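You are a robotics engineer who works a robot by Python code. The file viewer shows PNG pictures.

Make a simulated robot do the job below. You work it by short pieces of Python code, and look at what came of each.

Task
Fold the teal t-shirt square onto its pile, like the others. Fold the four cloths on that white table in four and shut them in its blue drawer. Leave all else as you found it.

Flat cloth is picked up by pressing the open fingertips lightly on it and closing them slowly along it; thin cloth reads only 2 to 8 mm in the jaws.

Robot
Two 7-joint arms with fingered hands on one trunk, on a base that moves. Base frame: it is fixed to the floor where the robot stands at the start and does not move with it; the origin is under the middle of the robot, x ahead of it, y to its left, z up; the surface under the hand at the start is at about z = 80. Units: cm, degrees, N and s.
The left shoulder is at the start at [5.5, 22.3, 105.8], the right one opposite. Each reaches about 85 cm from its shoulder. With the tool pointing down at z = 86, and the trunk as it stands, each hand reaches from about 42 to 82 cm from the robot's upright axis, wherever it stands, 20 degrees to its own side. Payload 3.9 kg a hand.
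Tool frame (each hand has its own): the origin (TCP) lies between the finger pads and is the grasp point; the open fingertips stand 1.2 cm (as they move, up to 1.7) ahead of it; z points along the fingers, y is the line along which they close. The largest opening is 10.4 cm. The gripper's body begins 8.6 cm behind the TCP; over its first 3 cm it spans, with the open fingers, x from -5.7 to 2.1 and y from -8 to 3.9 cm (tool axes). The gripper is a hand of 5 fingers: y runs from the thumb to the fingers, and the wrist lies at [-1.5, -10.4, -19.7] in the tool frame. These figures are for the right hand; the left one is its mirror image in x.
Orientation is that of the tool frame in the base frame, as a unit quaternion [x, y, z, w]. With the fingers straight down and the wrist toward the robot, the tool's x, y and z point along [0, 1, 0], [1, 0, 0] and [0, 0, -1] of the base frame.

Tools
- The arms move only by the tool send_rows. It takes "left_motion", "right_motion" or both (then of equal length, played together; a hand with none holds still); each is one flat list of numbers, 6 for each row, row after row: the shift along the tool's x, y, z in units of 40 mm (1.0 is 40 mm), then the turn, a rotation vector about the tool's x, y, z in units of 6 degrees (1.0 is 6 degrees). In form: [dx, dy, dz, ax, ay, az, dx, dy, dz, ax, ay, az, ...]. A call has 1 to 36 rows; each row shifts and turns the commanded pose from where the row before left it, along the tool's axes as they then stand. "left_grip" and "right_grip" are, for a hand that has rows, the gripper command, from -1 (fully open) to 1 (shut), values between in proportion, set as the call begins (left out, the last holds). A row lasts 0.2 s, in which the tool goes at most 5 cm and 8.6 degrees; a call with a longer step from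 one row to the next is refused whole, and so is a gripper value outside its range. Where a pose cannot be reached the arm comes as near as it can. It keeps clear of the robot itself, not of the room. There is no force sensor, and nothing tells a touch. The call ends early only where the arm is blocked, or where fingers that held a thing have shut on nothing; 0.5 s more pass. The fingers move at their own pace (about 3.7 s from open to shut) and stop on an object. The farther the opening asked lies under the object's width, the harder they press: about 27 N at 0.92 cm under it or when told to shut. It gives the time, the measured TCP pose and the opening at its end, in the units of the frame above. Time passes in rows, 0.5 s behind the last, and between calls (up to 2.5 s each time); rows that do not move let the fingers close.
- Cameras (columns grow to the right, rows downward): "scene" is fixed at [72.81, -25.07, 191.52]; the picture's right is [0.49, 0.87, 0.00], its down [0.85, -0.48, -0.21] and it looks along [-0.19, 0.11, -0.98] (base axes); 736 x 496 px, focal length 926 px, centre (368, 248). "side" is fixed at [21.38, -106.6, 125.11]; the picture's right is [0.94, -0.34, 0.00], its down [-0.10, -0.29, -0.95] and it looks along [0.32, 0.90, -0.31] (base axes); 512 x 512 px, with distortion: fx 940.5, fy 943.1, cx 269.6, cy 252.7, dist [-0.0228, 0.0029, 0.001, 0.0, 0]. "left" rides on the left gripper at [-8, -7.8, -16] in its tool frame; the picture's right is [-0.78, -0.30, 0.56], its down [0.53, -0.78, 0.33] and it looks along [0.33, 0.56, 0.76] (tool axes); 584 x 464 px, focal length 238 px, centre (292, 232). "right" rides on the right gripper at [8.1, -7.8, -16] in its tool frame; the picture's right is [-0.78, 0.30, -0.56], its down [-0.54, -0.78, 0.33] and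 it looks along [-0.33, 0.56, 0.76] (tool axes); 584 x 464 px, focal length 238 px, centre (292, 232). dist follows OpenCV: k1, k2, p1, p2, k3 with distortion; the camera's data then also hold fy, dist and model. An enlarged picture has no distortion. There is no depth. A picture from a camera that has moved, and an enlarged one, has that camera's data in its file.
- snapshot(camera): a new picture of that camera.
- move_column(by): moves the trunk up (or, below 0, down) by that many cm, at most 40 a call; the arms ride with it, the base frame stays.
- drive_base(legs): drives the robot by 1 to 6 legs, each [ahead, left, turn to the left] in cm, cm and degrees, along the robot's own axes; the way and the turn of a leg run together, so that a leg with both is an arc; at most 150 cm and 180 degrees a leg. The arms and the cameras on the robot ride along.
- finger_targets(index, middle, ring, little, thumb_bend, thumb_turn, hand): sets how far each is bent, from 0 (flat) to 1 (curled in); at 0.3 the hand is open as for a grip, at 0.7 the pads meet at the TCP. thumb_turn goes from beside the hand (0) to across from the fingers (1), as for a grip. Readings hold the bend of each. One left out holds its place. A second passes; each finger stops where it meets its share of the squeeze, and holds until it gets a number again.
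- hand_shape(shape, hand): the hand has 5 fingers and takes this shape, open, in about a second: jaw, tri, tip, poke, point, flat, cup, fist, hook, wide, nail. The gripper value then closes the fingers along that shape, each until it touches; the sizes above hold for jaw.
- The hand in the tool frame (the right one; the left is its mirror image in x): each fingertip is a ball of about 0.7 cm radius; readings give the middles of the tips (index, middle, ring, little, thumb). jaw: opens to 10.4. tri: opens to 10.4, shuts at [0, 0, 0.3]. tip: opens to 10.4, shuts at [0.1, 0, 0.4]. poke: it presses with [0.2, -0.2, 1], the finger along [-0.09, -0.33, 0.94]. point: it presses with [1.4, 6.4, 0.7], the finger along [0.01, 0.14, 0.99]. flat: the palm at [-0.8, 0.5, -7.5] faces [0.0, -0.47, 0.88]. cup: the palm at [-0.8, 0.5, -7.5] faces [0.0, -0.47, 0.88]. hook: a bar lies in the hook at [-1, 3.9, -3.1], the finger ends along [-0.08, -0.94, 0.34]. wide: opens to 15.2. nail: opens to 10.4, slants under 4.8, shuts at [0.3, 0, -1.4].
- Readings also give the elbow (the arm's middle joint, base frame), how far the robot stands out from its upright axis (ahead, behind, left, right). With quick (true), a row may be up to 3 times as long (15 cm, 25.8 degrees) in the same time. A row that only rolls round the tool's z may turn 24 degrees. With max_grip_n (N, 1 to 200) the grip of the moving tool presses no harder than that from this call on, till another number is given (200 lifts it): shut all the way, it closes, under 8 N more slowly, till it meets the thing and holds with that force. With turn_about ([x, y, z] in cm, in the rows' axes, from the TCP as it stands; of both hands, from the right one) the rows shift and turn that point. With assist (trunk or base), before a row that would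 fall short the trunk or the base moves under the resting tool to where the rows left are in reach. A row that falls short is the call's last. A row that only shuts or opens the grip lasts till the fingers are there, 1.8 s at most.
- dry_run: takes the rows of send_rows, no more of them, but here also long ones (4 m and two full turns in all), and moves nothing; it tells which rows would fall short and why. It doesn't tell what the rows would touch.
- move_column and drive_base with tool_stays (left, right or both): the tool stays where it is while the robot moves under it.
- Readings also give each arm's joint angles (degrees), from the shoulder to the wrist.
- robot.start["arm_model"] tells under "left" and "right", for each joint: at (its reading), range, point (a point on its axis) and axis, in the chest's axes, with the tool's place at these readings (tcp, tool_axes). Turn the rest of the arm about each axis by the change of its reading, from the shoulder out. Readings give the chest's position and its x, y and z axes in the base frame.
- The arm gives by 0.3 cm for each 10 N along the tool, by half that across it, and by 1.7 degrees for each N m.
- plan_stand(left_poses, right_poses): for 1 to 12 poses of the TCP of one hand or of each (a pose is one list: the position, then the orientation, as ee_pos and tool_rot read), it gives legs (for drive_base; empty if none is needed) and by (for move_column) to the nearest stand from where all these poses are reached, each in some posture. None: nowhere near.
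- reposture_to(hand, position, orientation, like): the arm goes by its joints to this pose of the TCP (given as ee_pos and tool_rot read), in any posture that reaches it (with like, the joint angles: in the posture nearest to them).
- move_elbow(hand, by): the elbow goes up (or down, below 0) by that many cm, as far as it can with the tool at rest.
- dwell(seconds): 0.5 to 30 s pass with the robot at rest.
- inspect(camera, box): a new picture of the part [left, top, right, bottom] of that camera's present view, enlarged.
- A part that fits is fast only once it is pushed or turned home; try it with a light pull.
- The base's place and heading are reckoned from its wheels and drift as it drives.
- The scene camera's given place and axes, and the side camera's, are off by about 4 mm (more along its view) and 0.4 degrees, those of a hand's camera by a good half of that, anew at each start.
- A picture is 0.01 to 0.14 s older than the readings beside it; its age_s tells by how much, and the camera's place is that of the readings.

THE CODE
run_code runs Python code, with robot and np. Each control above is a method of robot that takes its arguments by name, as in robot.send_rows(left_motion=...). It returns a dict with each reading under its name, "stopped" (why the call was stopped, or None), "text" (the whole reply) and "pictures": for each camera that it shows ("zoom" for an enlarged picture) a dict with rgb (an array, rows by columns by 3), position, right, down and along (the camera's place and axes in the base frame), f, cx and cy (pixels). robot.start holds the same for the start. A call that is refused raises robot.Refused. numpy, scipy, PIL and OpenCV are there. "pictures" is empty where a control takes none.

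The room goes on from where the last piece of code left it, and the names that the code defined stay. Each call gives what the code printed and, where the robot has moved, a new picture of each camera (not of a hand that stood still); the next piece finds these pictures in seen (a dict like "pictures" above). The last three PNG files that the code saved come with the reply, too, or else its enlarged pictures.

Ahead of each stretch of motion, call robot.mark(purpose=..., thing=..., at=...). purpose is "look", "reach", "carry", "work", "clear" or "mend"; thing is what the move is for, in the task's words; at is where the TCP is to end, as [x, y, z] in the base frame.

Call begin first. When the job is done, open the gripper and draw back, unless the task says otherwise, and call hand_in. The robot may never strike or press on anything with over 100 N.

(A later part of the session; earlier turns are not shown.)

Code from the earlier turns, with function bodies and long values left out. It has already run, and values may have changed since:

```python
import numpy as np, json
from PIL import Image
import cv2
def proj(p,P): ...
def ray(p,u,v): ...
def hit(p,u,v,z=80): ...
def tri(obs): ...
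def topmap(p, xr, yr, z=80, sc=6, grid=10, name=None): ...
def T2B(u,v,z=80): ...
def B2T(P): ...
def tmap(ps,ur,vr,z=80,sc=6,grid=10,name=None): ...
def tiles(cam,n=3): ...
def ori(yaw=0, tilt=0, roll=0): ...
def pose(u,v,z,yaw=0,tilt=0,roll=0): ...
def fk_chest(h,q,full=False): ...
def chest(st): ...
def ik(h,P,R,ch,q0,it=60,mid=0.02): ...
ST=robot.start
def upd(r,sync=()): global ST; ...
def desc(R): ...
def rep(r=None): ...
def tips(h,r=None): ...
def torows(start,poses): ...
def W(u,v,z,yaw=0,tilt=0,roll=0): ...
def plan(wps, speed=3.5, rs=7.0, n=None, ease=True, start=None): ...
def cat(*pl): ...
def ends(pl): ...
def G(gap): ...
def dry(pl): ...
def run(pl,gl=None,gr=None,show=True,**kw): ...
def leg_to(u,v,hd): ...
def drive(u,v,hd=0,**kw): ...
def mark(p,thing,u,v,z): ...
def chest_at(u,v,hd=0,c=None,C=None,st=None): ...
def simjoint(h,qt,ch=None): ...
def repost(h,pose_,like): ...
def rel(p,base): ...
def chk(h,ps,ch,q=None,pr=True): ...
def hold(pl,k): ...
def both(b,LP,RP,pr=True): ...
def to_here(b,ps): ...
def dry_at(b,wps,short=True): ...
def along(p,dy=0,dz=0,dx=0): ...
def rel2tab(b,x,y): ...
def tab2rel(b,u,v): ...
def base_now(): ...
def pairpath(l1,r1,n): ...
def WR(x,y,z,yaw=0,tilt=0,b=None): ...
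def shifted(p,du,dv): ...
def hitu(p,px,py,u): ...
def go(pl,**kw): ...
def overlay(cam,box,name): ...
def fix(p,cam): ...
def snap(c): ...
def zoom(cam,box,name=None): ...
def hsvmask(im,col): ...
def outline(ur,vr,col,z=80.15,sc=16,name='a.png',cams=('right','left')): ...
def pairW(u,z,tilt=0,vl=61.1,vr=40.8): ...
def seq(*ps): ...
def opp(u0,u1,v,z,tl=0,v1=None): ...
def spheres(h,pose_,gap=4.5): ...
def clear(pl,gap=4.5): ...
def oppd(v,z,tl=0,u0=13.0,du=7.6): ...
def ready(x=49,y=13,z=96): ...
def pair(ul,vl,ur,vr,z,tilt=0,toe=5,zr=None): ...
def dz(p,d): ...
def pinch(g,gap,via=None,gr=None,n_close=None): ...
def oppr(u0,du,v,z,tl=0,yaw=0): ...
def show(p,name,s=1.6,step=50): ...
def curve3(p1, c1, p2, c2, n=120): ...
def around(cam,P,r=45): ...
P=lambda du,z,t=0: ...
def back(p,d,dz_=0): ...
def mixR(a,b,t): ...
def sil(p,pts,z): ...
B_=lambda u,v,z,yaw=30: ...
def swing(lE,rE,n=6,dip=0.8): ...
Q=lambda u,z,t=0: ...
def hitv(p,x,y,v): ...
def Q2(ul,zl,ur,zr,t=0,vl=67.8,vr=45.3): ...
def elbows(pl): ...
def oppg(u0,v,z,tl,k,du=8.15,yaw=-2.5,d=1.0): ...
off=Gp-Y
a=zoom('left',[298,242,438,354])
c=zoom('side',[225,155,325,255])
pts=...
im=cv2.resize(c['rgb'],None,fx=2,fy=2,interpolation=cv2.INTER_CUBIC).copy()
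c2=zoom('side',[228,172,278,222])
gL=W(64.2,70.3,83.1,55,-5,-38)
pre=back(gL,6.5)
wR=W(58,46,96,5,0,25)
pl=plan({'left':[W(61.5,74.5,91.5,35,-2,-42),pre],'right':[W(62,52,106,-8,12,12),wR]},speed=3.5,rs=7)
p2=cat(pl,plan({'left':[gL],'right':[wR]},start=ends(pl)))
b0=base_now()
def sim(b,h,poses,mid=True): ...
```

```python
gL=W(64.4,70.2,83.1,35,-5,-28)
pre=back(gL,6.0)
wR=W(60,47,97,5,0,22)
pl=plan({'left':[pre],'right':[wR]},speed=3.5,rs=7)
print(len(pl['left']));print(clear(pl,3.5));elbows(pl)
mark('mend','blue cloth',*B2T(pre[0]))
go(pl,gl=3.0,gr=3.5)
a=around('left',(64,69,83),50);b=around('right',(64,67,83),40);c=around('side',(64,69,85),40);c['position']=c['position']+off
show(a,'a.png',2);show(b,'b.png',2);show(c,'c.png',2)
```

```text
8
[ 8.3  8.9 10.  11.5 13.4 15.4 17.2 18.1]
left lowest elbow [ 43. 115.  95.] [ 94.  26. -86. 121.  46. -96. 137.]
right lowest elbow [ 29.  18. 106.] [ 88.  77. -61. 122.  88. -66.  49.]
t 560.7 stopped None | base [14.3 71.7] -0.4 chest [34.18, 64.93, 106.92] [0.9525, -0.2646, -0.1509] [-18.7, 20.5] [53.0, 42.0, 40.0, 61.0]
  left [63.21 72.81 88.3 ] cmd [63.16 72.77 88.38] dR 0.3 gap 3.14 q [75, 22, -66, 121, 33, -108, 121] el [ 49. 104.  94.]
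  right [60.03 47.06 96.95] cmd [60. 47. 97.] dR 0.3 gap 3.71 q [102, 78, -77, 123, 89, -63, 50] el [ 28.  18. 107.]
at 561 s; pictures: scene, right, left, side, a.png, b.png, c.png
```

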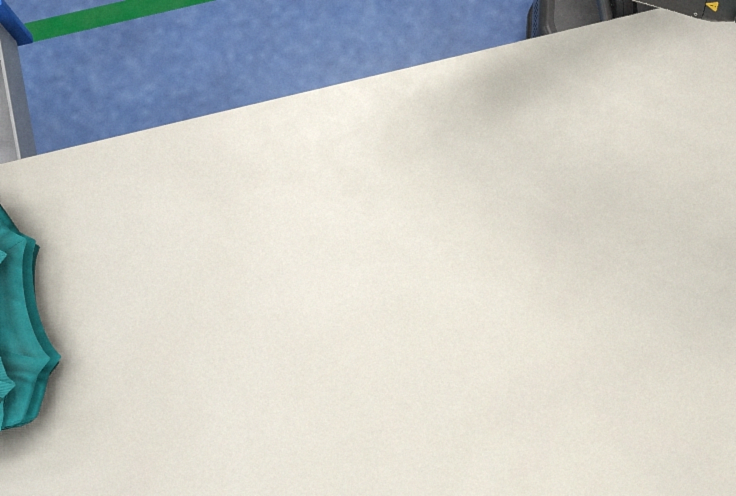

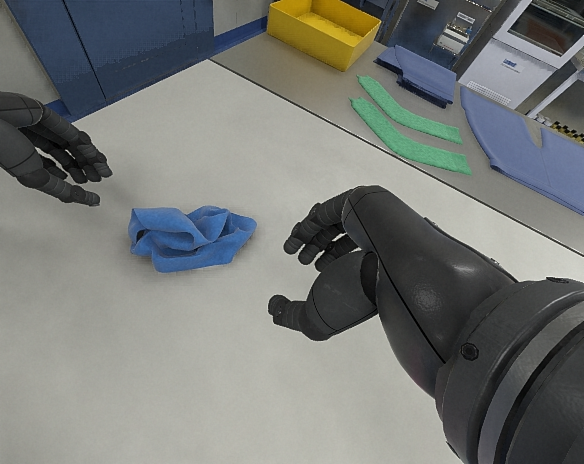

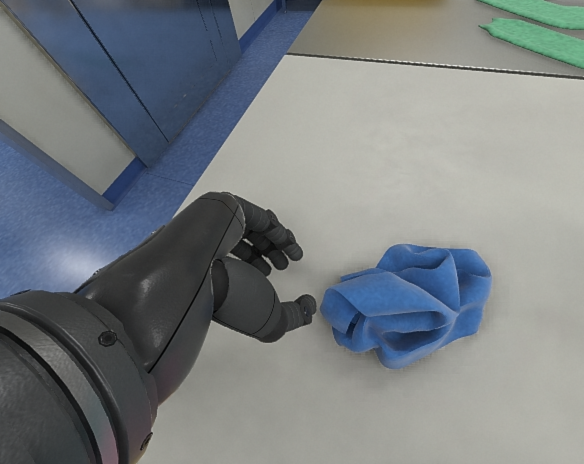

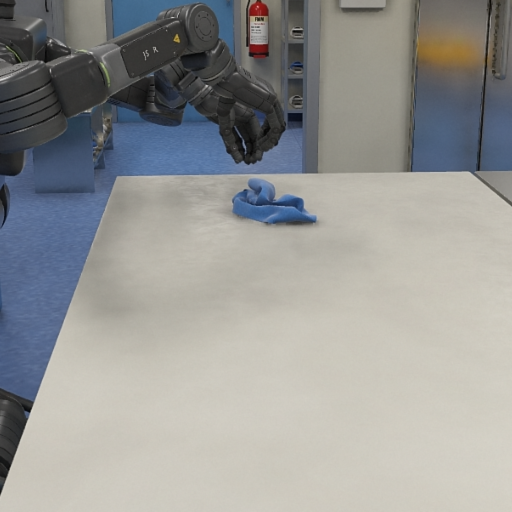

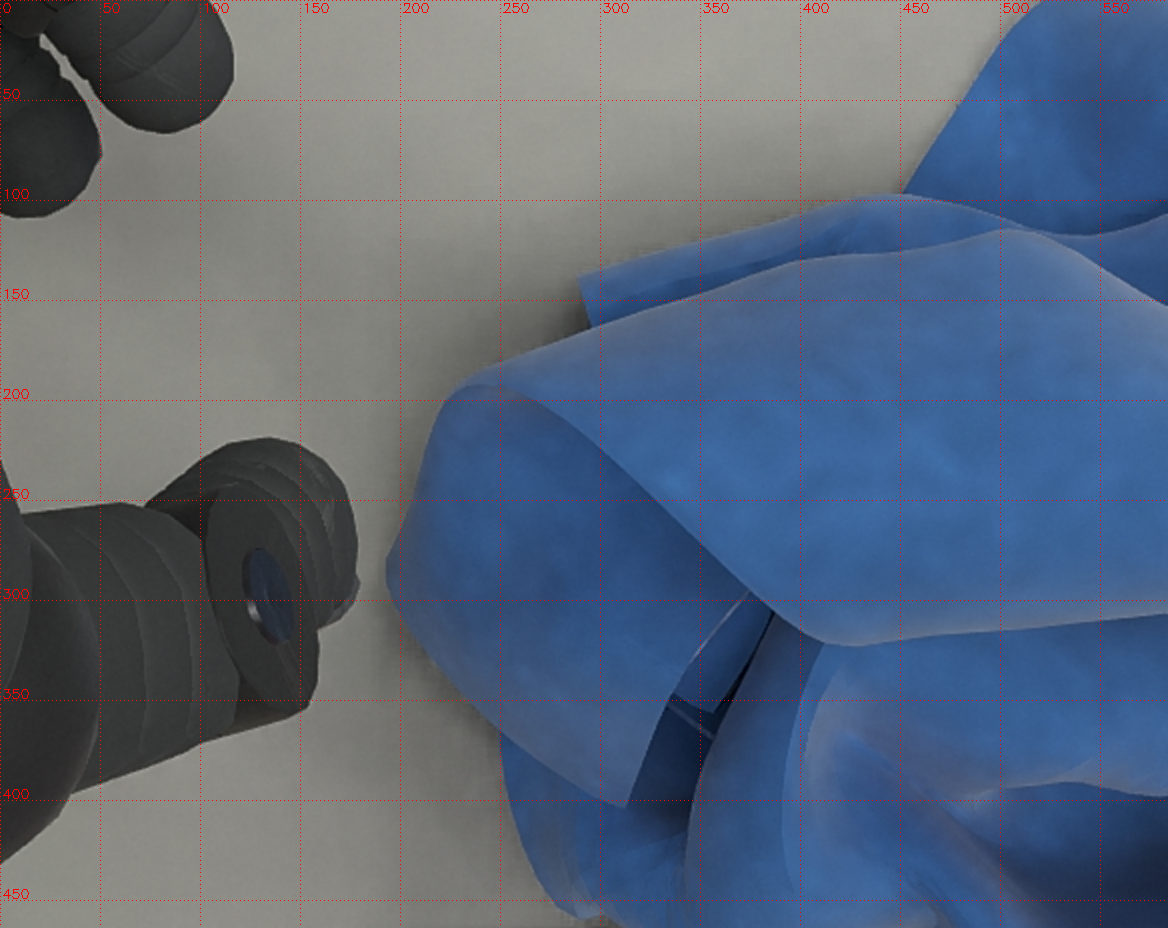

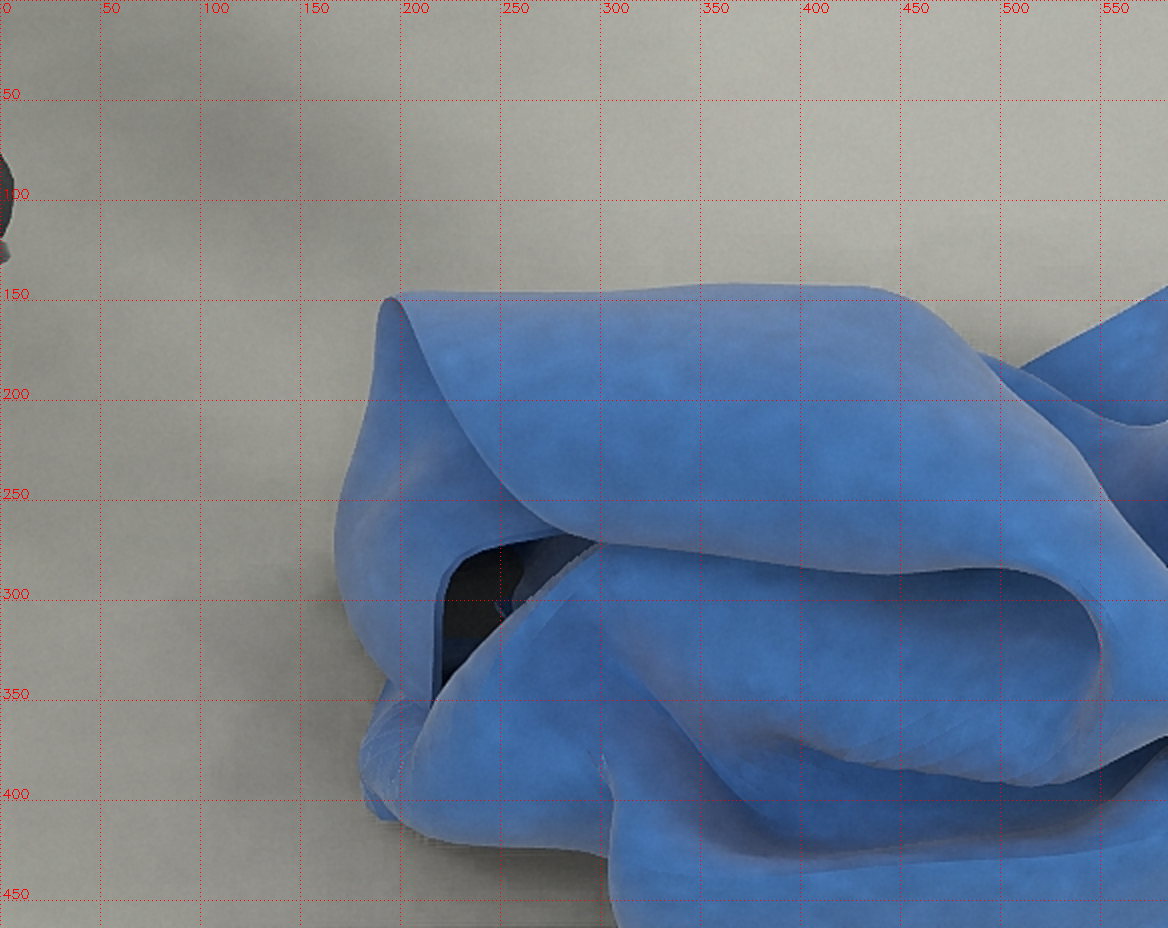

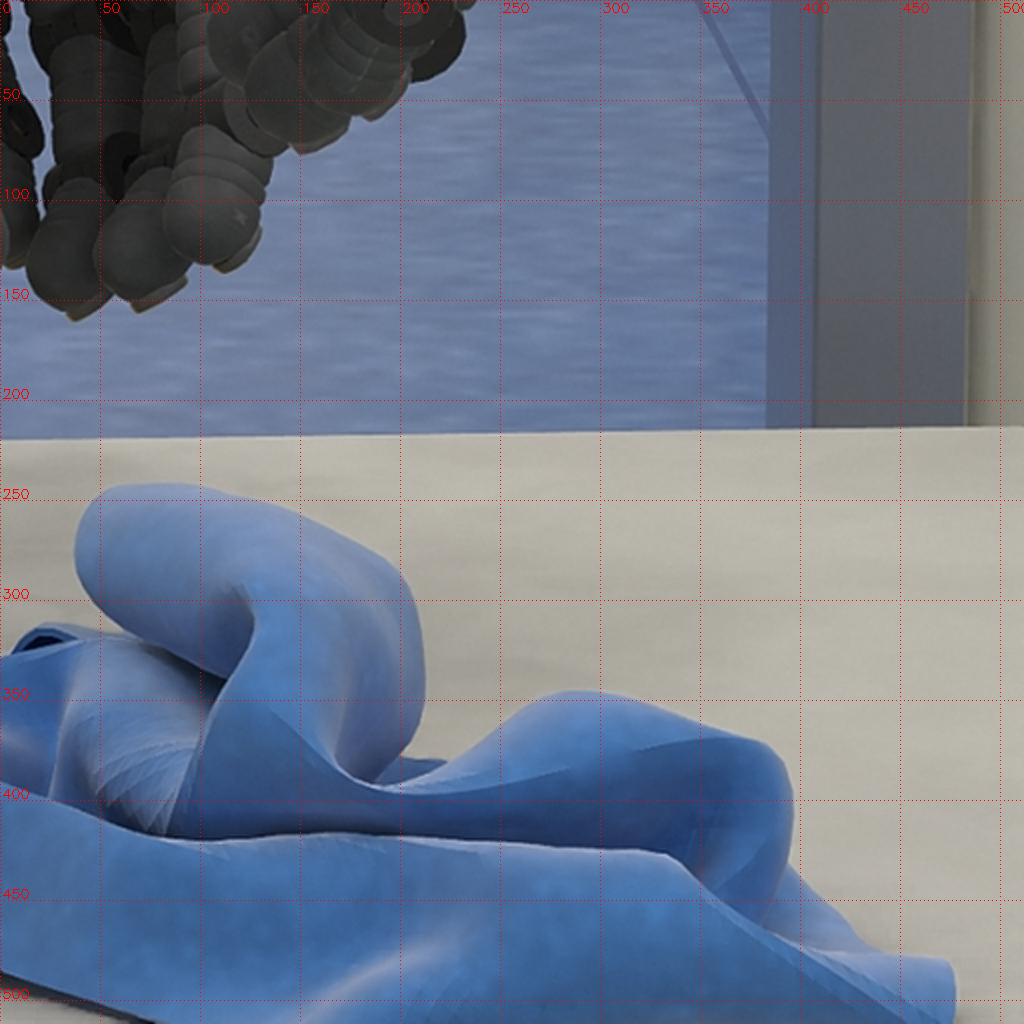

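```python
X,s=curve3(a,[(312,404),(280,387),(248,364),(215,330),(195,297),(196,268),(210,235),(222,200),(240,192),(265,200),(300,223),(340,261),(386,305),(415,321)],b,[(216,358),(200,345),(185,328),(172,300),(167,270),(174,235),(185,195),(189,158),(195,148),(205,160),(220,195),(245,238),(275,262),(298,271)])
for i in range(0,len(X),8):print(X[i].round(1),s[i].round(1))
X2,s2=curve3(a,[(312,404),(322,377),(335,347),(350,322),(372,298)],b,[(216,358),(217,325),(220,292),(235,276),(265,269)])
print()
for i in range(0,len(X2),20):print(X2[i].round(1),s2[i].round(1))
X3,s3=curve3(a,[(240,186),(295,163),(350,146),(400,130),(450,125),(505,114)],b,[(200,146),(260,146),(320,144),(370,142),(410,143),(445,146)])
print()
for i in range(0,len(X3),20):print(X3[i].round(1),s3[i].round(1))
T=np.array(ST['left_fingertips']);print(T)
print(np.array([B2T(gL[0]+gL[1].apply(t)) for t in T]).round(1))
```

```text
[61.2 67.9 80.5] 0.0
[61.4 68.5 80.1] 0.8
[61.7 69.2 79.6] 1.8
[62.  69.8 79.7] 2.5
[62.4 70.4 79.6] 3.3
[62.9 70.8 79.9] 4.0
[63.4 70.9 80.4] 4.8
[63.8 70.8 81.2] 5.6
[64.2 70.7 81.9] 6.5
[64.5 70.5 82.9] 7.5
[64.4 69.8 84. ] 8.8
[64.1 69.2 84.1] 9.5
[63.8 68.6 84.3] 10.3
[63.4 68.1 84.4] 10.9
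[63.1 67.6 84.3] 11.6
[63.  67.2 83.9] 12.1
[63.1 66.9 83.1] 13.0
[63.1 66.4 83.1] 13.5

[61.2 67.8 80.5] 0.0
[61.5 67.8 81.1] 0.6
[61.7 67.8 81.7] 1.3
[62.  67.8 82.3] 2.0
[62.3 67.7 82.7] 2.5
[62.7 67.5 82.7] 2.9
[63.1 67.3 82.6] 3.4

[64.7 70.3 83.4] 0.0
[65.2 69.6 83.5] 0.9
[65.7 68.9 83.4] 1.8
[66.2 68.1 83.5] 2.7
[66.6 67.3 83.6] 3.7
[66.8 66.5 84. ] 4.6
[67.2 65.6 84.1] 5.6
[[-0.63  2.24  0.35]
 [ 1.06  2.16  0.37]
 [ 2.76  2.33 -0.03]
 [ 4.27  2.55 -1.15]
 [ 0.03 -2.3   0.23]]
[[66.6 70.9 82.9]
 [65.7 72.  82.1]
 [64.8 73.5 81.6]
 [63.9 75.1 81.9]
 [62.6 68.8 83.1]]
at 561 s; pictures: none, as the robot has not moved
```

```python
g0=W(64.1,70.7,82.4,35,0,-18)
print(np.array([B2T(g0[0]+g0[1].apply(t)) for t in T]).round(1))
pl=plan({'left':[W(63.7,71.4,84.8,35,-1,-21),g0]},speed=2.0,rs=4)
elbows(pl)
mark('mend','blue cloth',64.1,70.7,82.4)
go(pl)
a=around('left',(64,69,82.5),50);b=around('right',(64,68,83),40)
show(a,'a.png',2);show(b,'b.png',2)
```

```text
[[66.3 71.4 82.3]
 [65.4 72.7 81.7]
 [64.5 74.2 81.6]
 [63.7 75.8 82.2]
 [62.2 69.3 82.2]]
left lowest elbow [ 52. 101. 103.] [ 92.  16. -94. 110.  43. -99. 134.]
t 562.2 stopped None | base [14.3 71.7] -0.4 chest [34.18, 64.9, 106.93] [0.9525, -0.2645, -0.1509] [-18.7, 20.5] [54.0, 42.0, 35.0, 61.0]
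  left [64.15 70.73 82.35] cmd [64.1 70.7 82.4] dR 0.1 gap 3.14 q [75, 15, -76, 111, 28, -110, 119] el [ 49. 100.  94.]
  right [60.02 47.05 96.95] cmd [60. 47. 97.] dR 0.3 gap 3.71 q [102, 78, -77, 123, 89, -63, 50] el [ 28.  18. 107.]
at 562 s; pictures: scene, left, side, a.png, b.png
```

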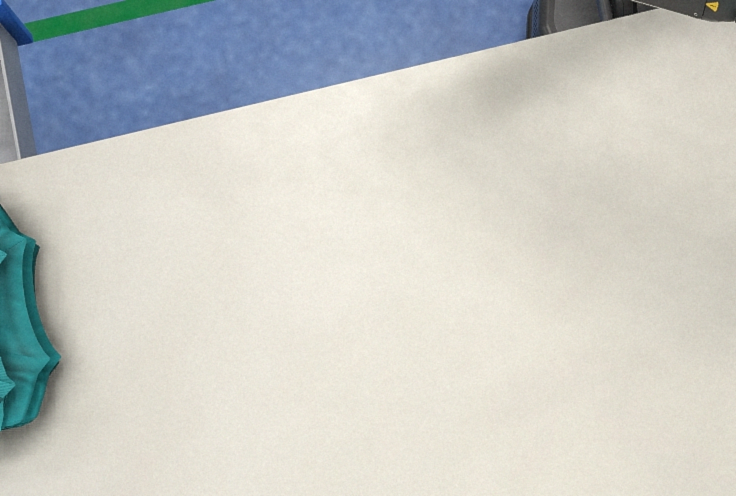

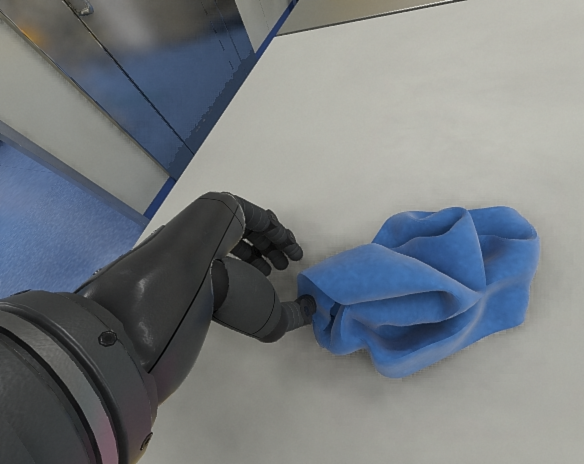

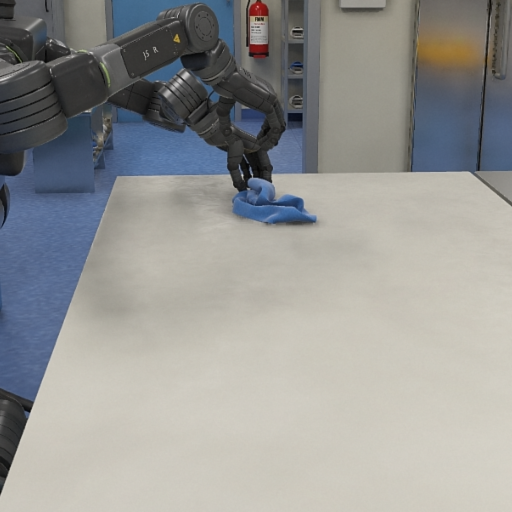

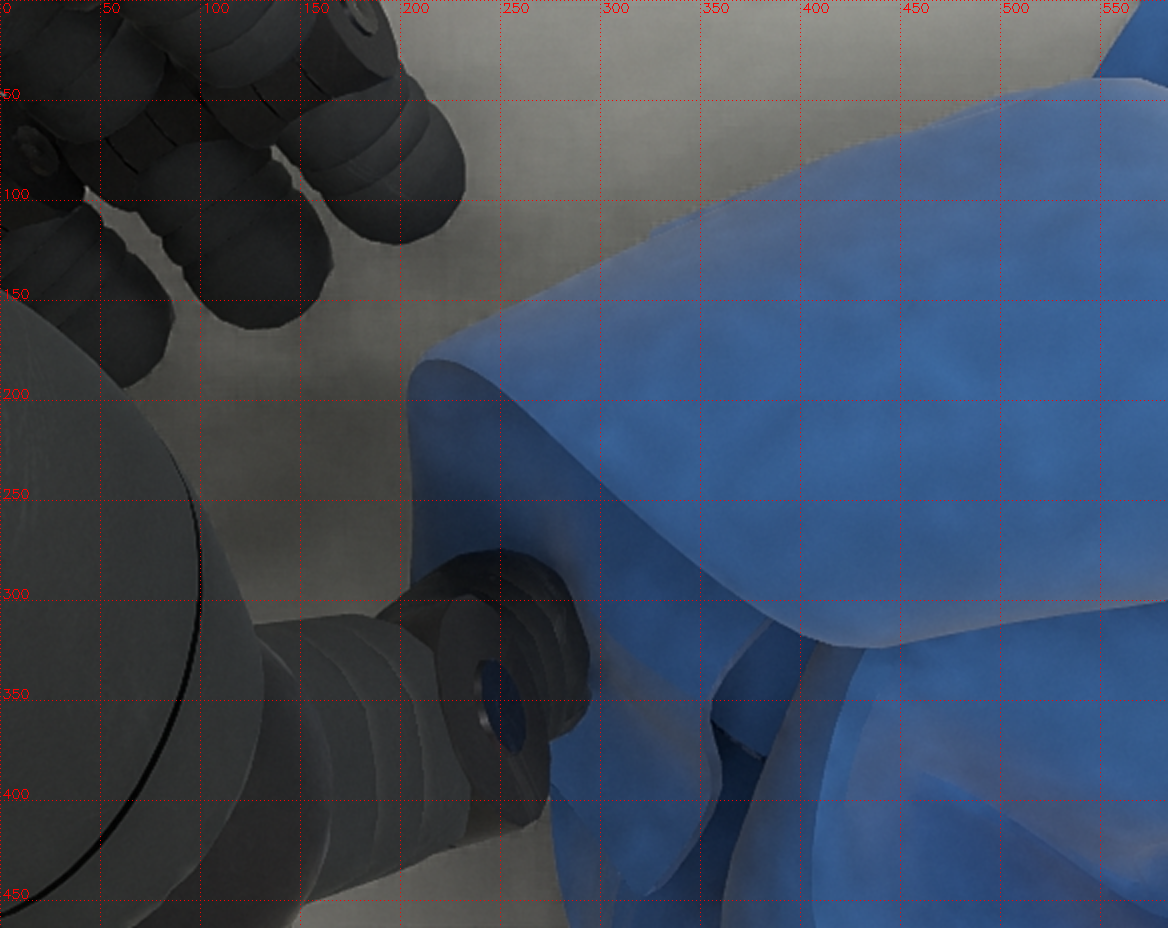

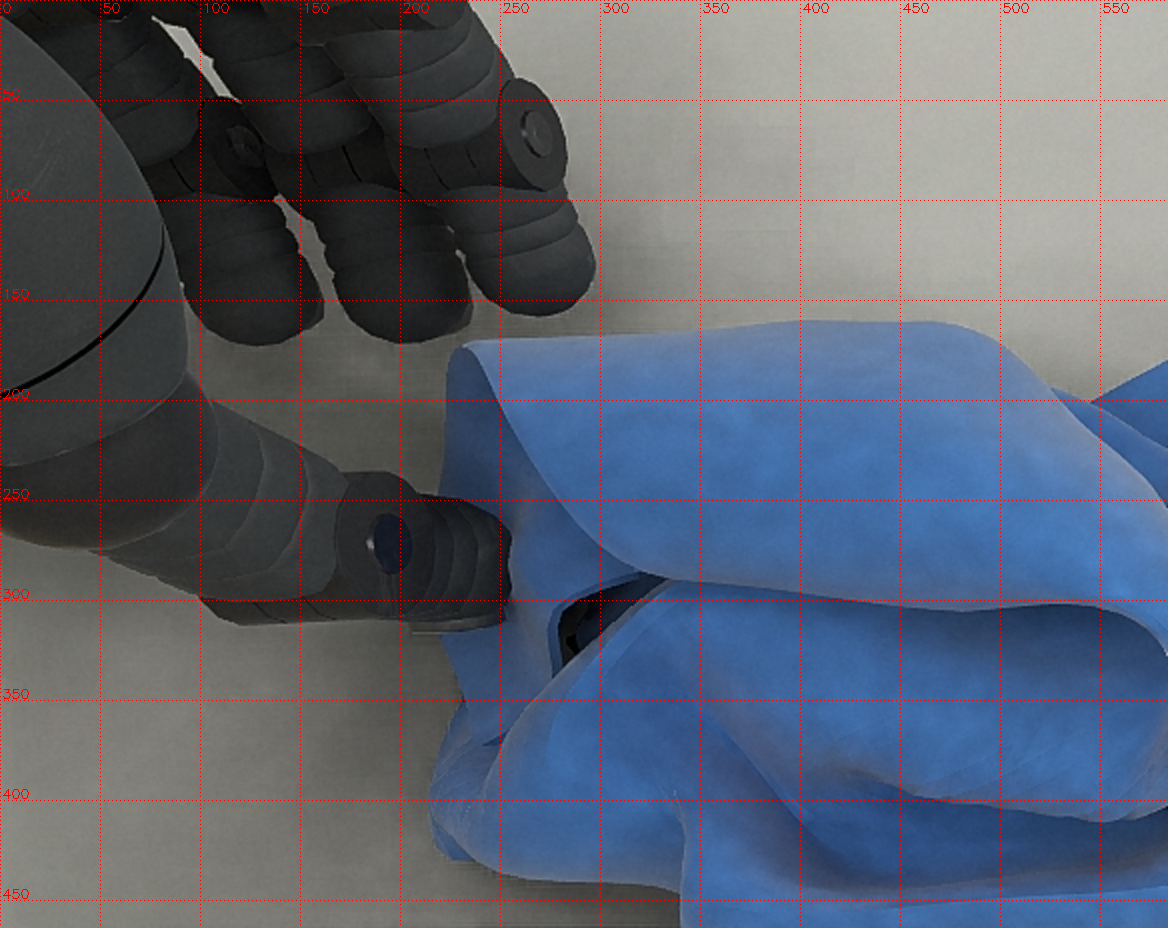

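```python
g1=W(64.5,69.4,82.1,35,0,-18)
pl=hold(plan({'left':[g1]},n=2,ease=False),5)
mark('mend','blue cloth',64.5,69.4,82.1)
run(pl,gl=0,max_grip_n=8)
print(np.array(ST['left_fingertips']))
a=around('left',(64,69,82.5),50);b=around('right',(64,68,83),40)
show(a,'a.png',2);show(b,'b.png',2)
```

```text
t 564.1 stopped None | base [14.3 71.7] -0.4 chest [34.18, 64.89, 106.93] [0.9525, -0.2645, -0.1509] [-18.7, 20.5] [53.0, 42.0, 34.0, 61.0]
  left [64.58 69.38 82.08] cmd [64.5 69.4 82.1] dR 0.1 gap 0.0 q [75, 13, -76, 108, 27, -109, 119] el [50. 99. 94.]
  right [60.02 47.05 96.94] cmd [60. 47. 97.] dR 0.3 gap 3.71 q [102, 78, -77, 123, 89, -63, 50] el [ 28.  18. 107.]
[[-0.65  0.13  0.38]
 [ 1.04 -0.12  0.36]
 [ 2.7   0.03  0.06]
 [ 4.17  0.21 -1.14]
 [ 0.11 -0.99  0.4 ]]
at 564 s; pictures: scene, left, side, a.png, b.png
```

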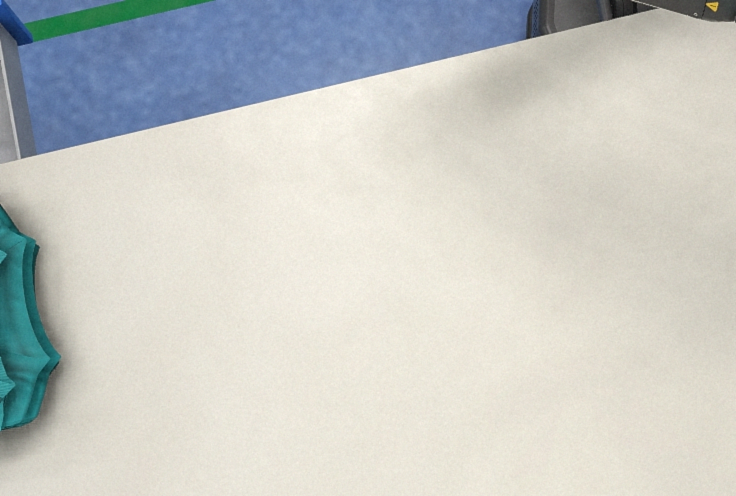

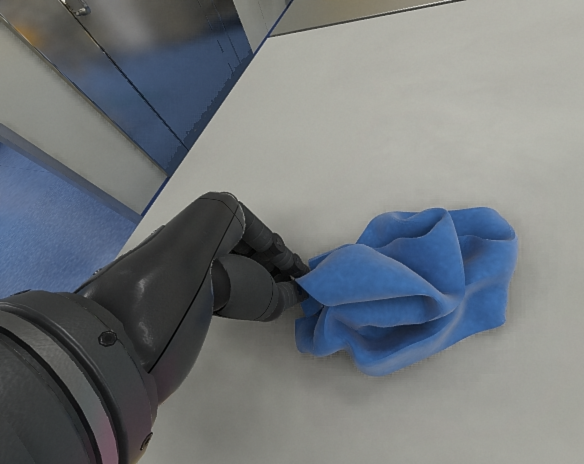

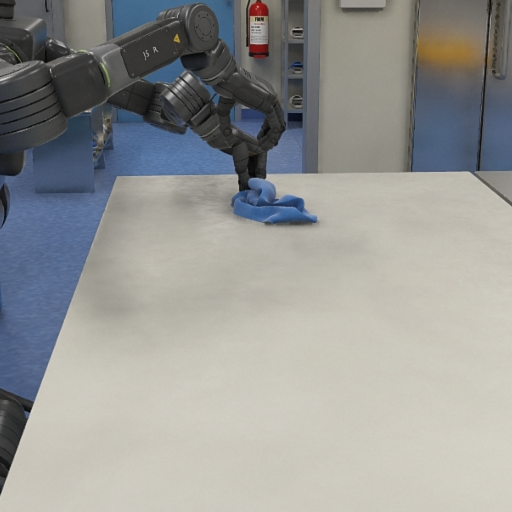

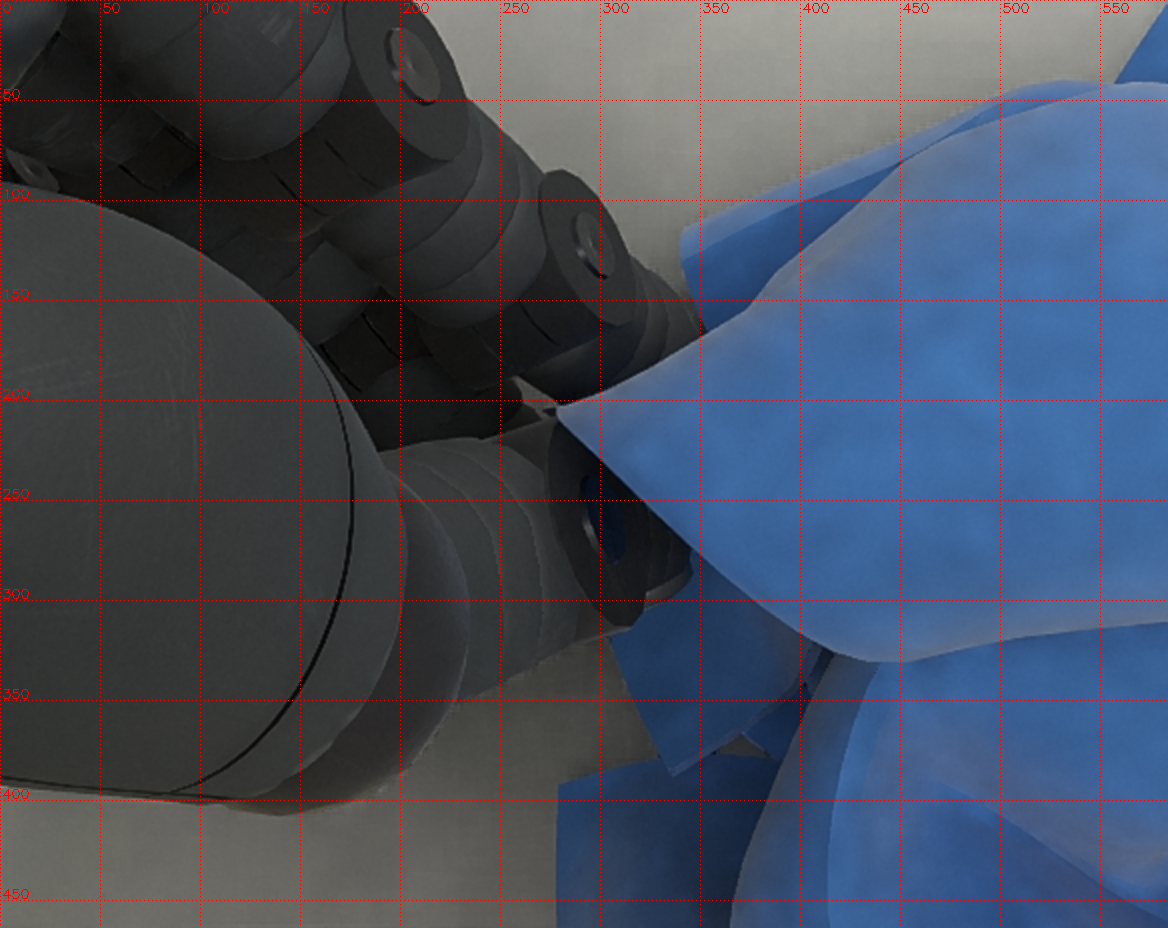

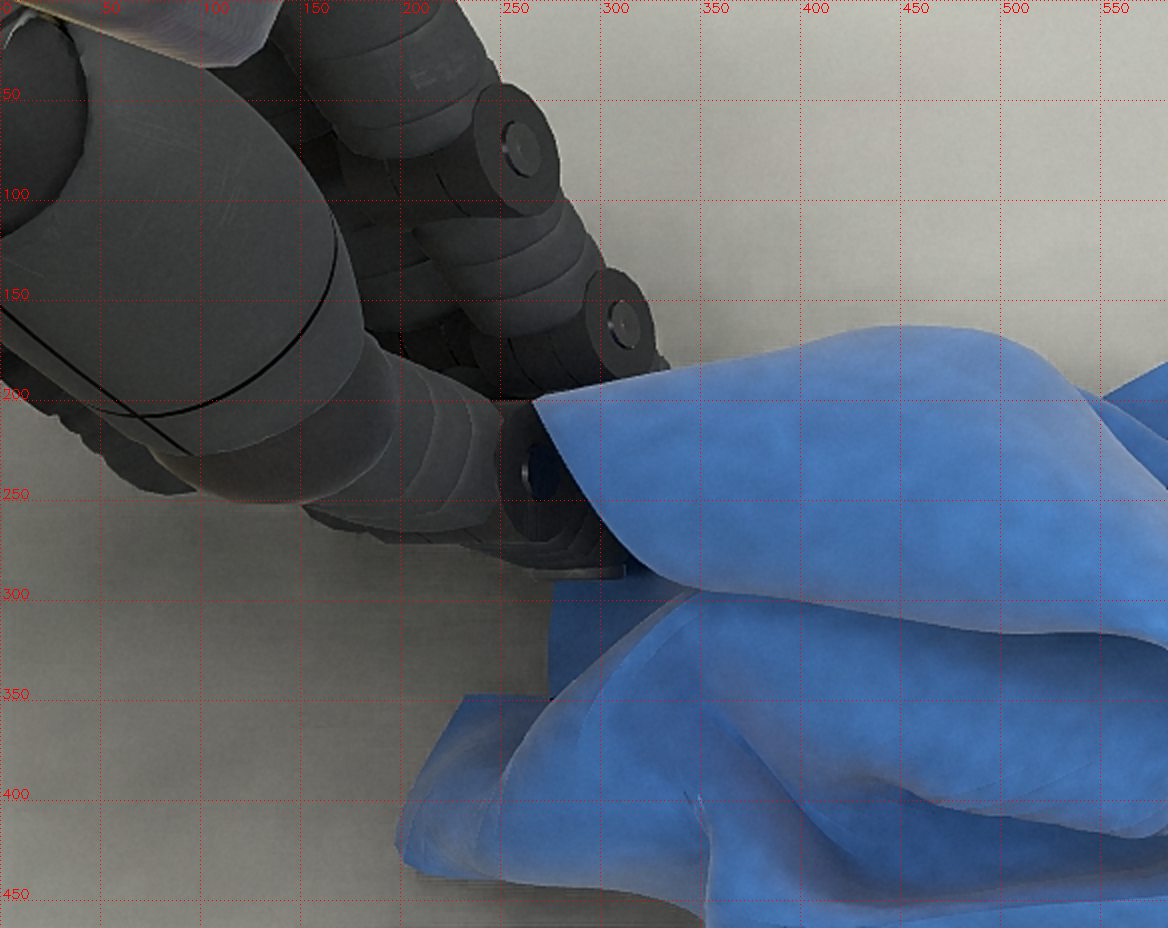

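```python
lE=W(64,70,111,12,12,-8)
pl=plan({'left':[W(64.5,68.8,88,33,1,-17),W(64.3,69,99,24,6,-13),lE]},speed=3.0,rs=5)
elbows(pl);print(clear(pl,3.5).min())
mark('mend','blue cloth',64,70,111)
go(pl)
a=snap('left');b=snap('right');c=around('side',(64,68,97),100);c['position']=c['position']+off
show(a,'a.png',2);show(b,'b.png',2);show(c,'c.png',2)
```

```text
left lowest elbow [ 52. 100. 104.] [135.  16. -91. 102.  77. -91.  99.]
8.4
t 567.0 stopped None | base [14.3 71.7] -0.4 chest [34.21, 64.88, 106.81] [0.9523, -0.2645, -0.1524] [-18.7, 20.5] [53.0, 42.0, 35.0, 61.0]
  left [ 64.09  69.99 111.  ] cmd [ 64.  70. 111.] dR 0.1 gap 0.0 q [126, 16, -80, 102, 70, -100, 96] el [ 48. 101. 121.]
  right [60.06 47.05 96.96] cmd [60. 47. 97.] dR 0.3 gap 3.71 q [102, 77, -76, 122, 89, -63, 50] el [ 29.  18. 107.]
at 568 s; pictures: scene, left, side, a.png, b.png, c.png
```

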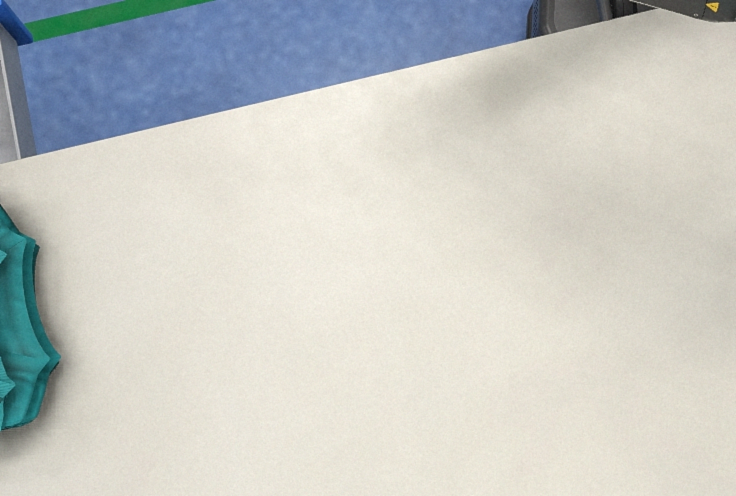

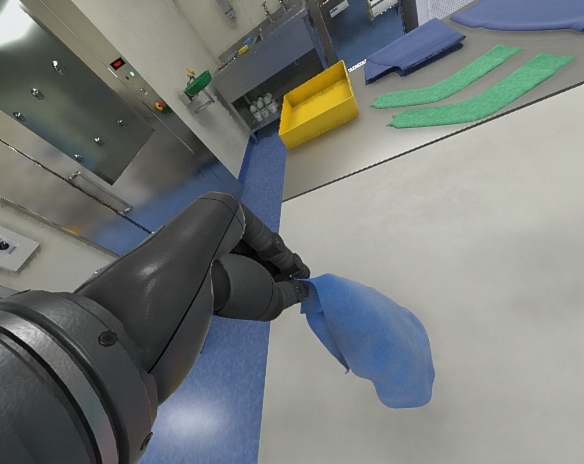

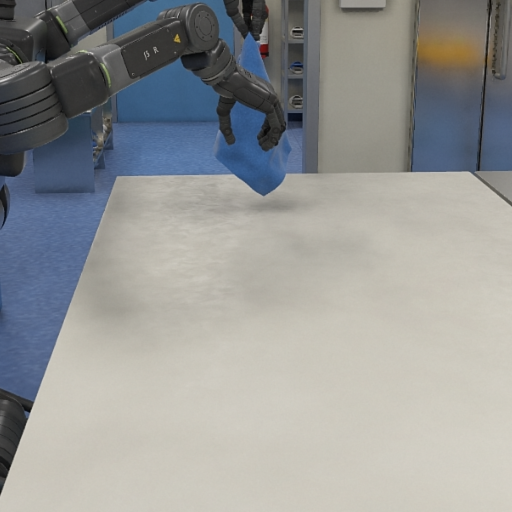

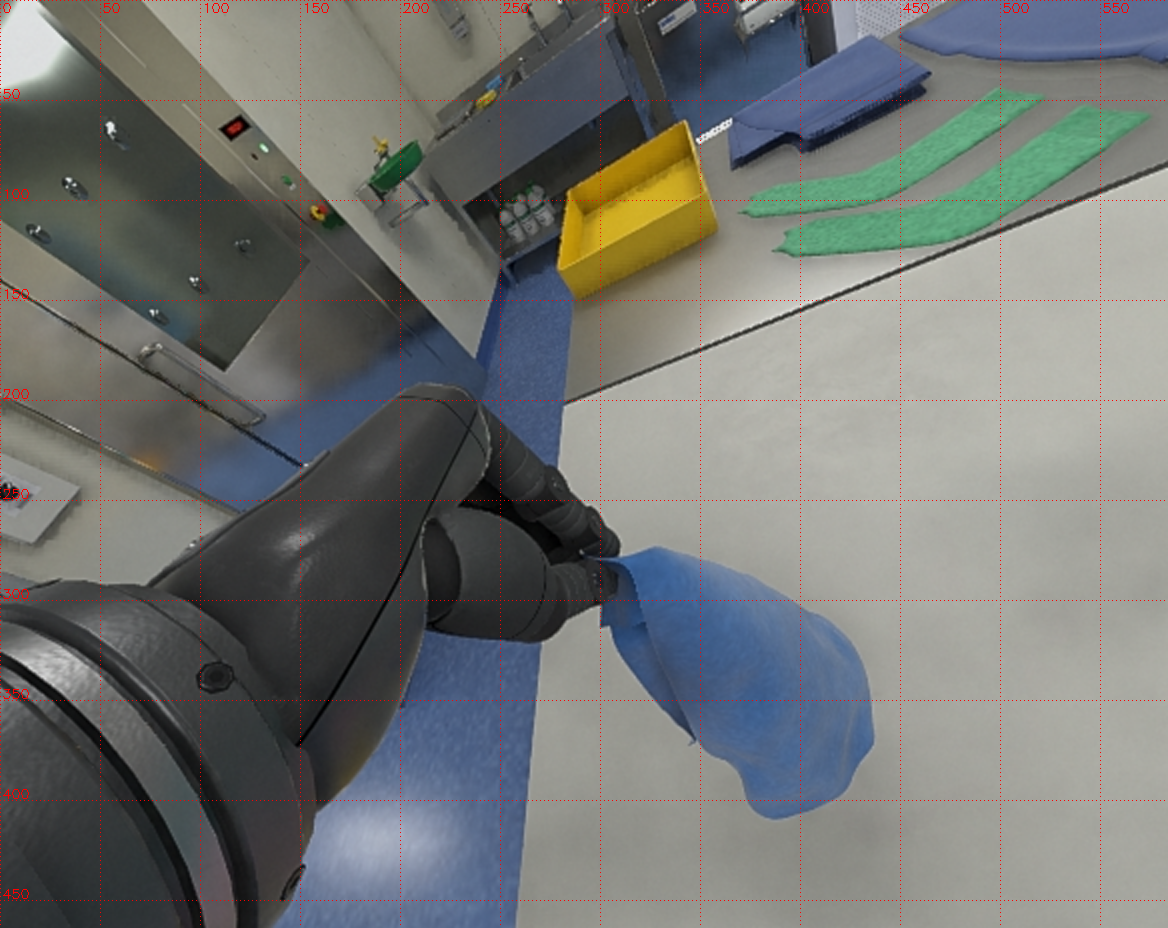

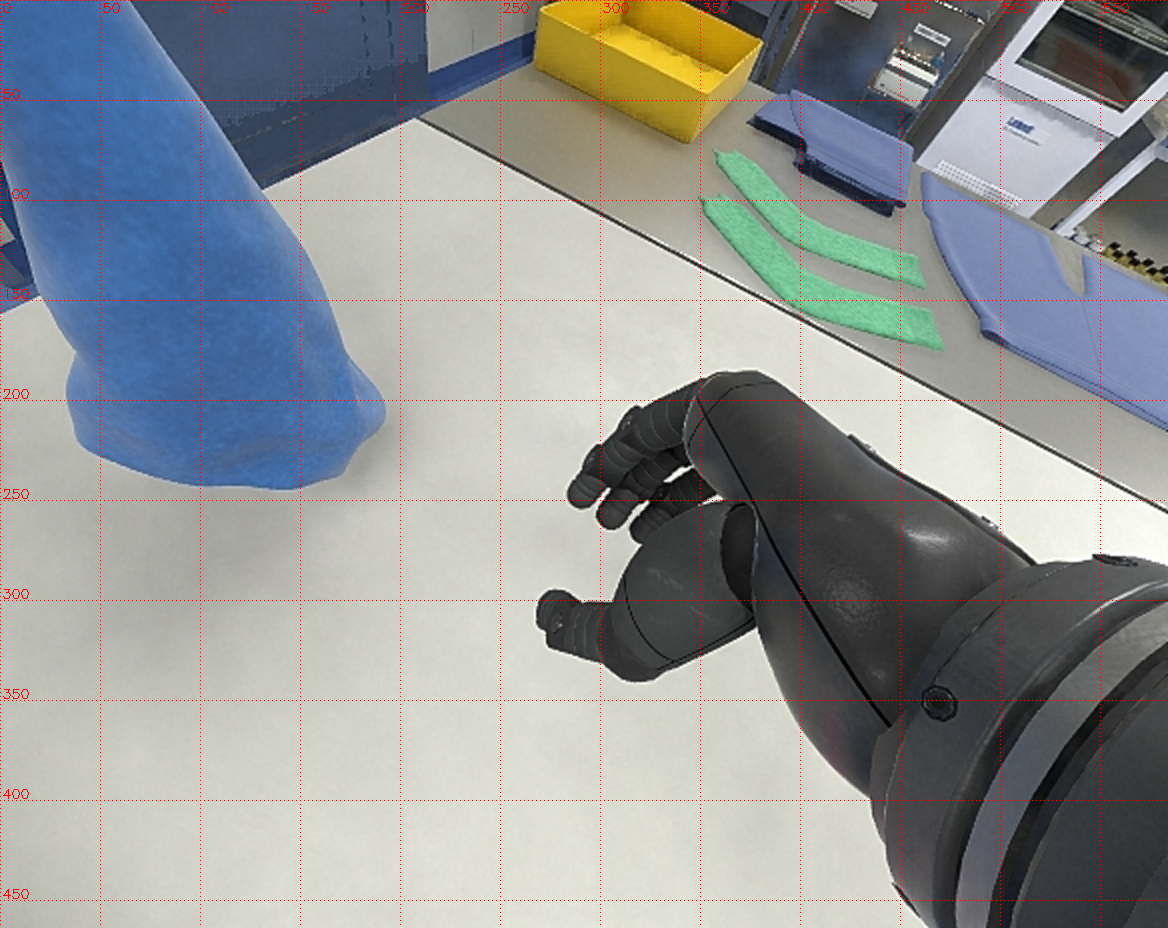

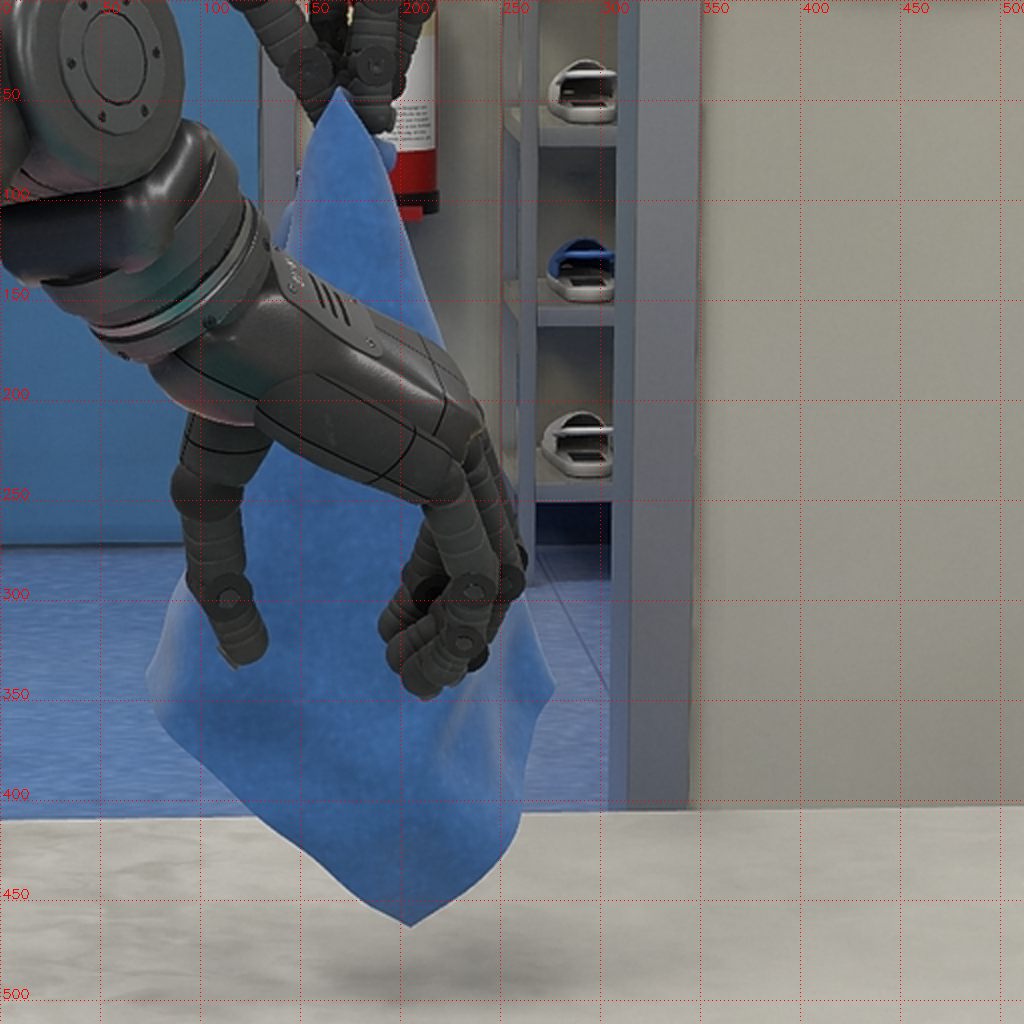

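```python
a=zoom('left',[275,262,465,413]);b=zoom('right',[0,40,265,250])
show(a,'a.png',2);show(b,'b.png',2)
print(B2T(a['position']),B2T(b['position']))
a1=zoom('left',[280,260,370,332]);show(a1,'c.png',2)
```

```text
[ 54.53841846  61.98180877 126.0281839 ] [ 52.00785554  47.80469558 114.67252483]
at 572 s; pictures: a.png, b.png, c.png
```

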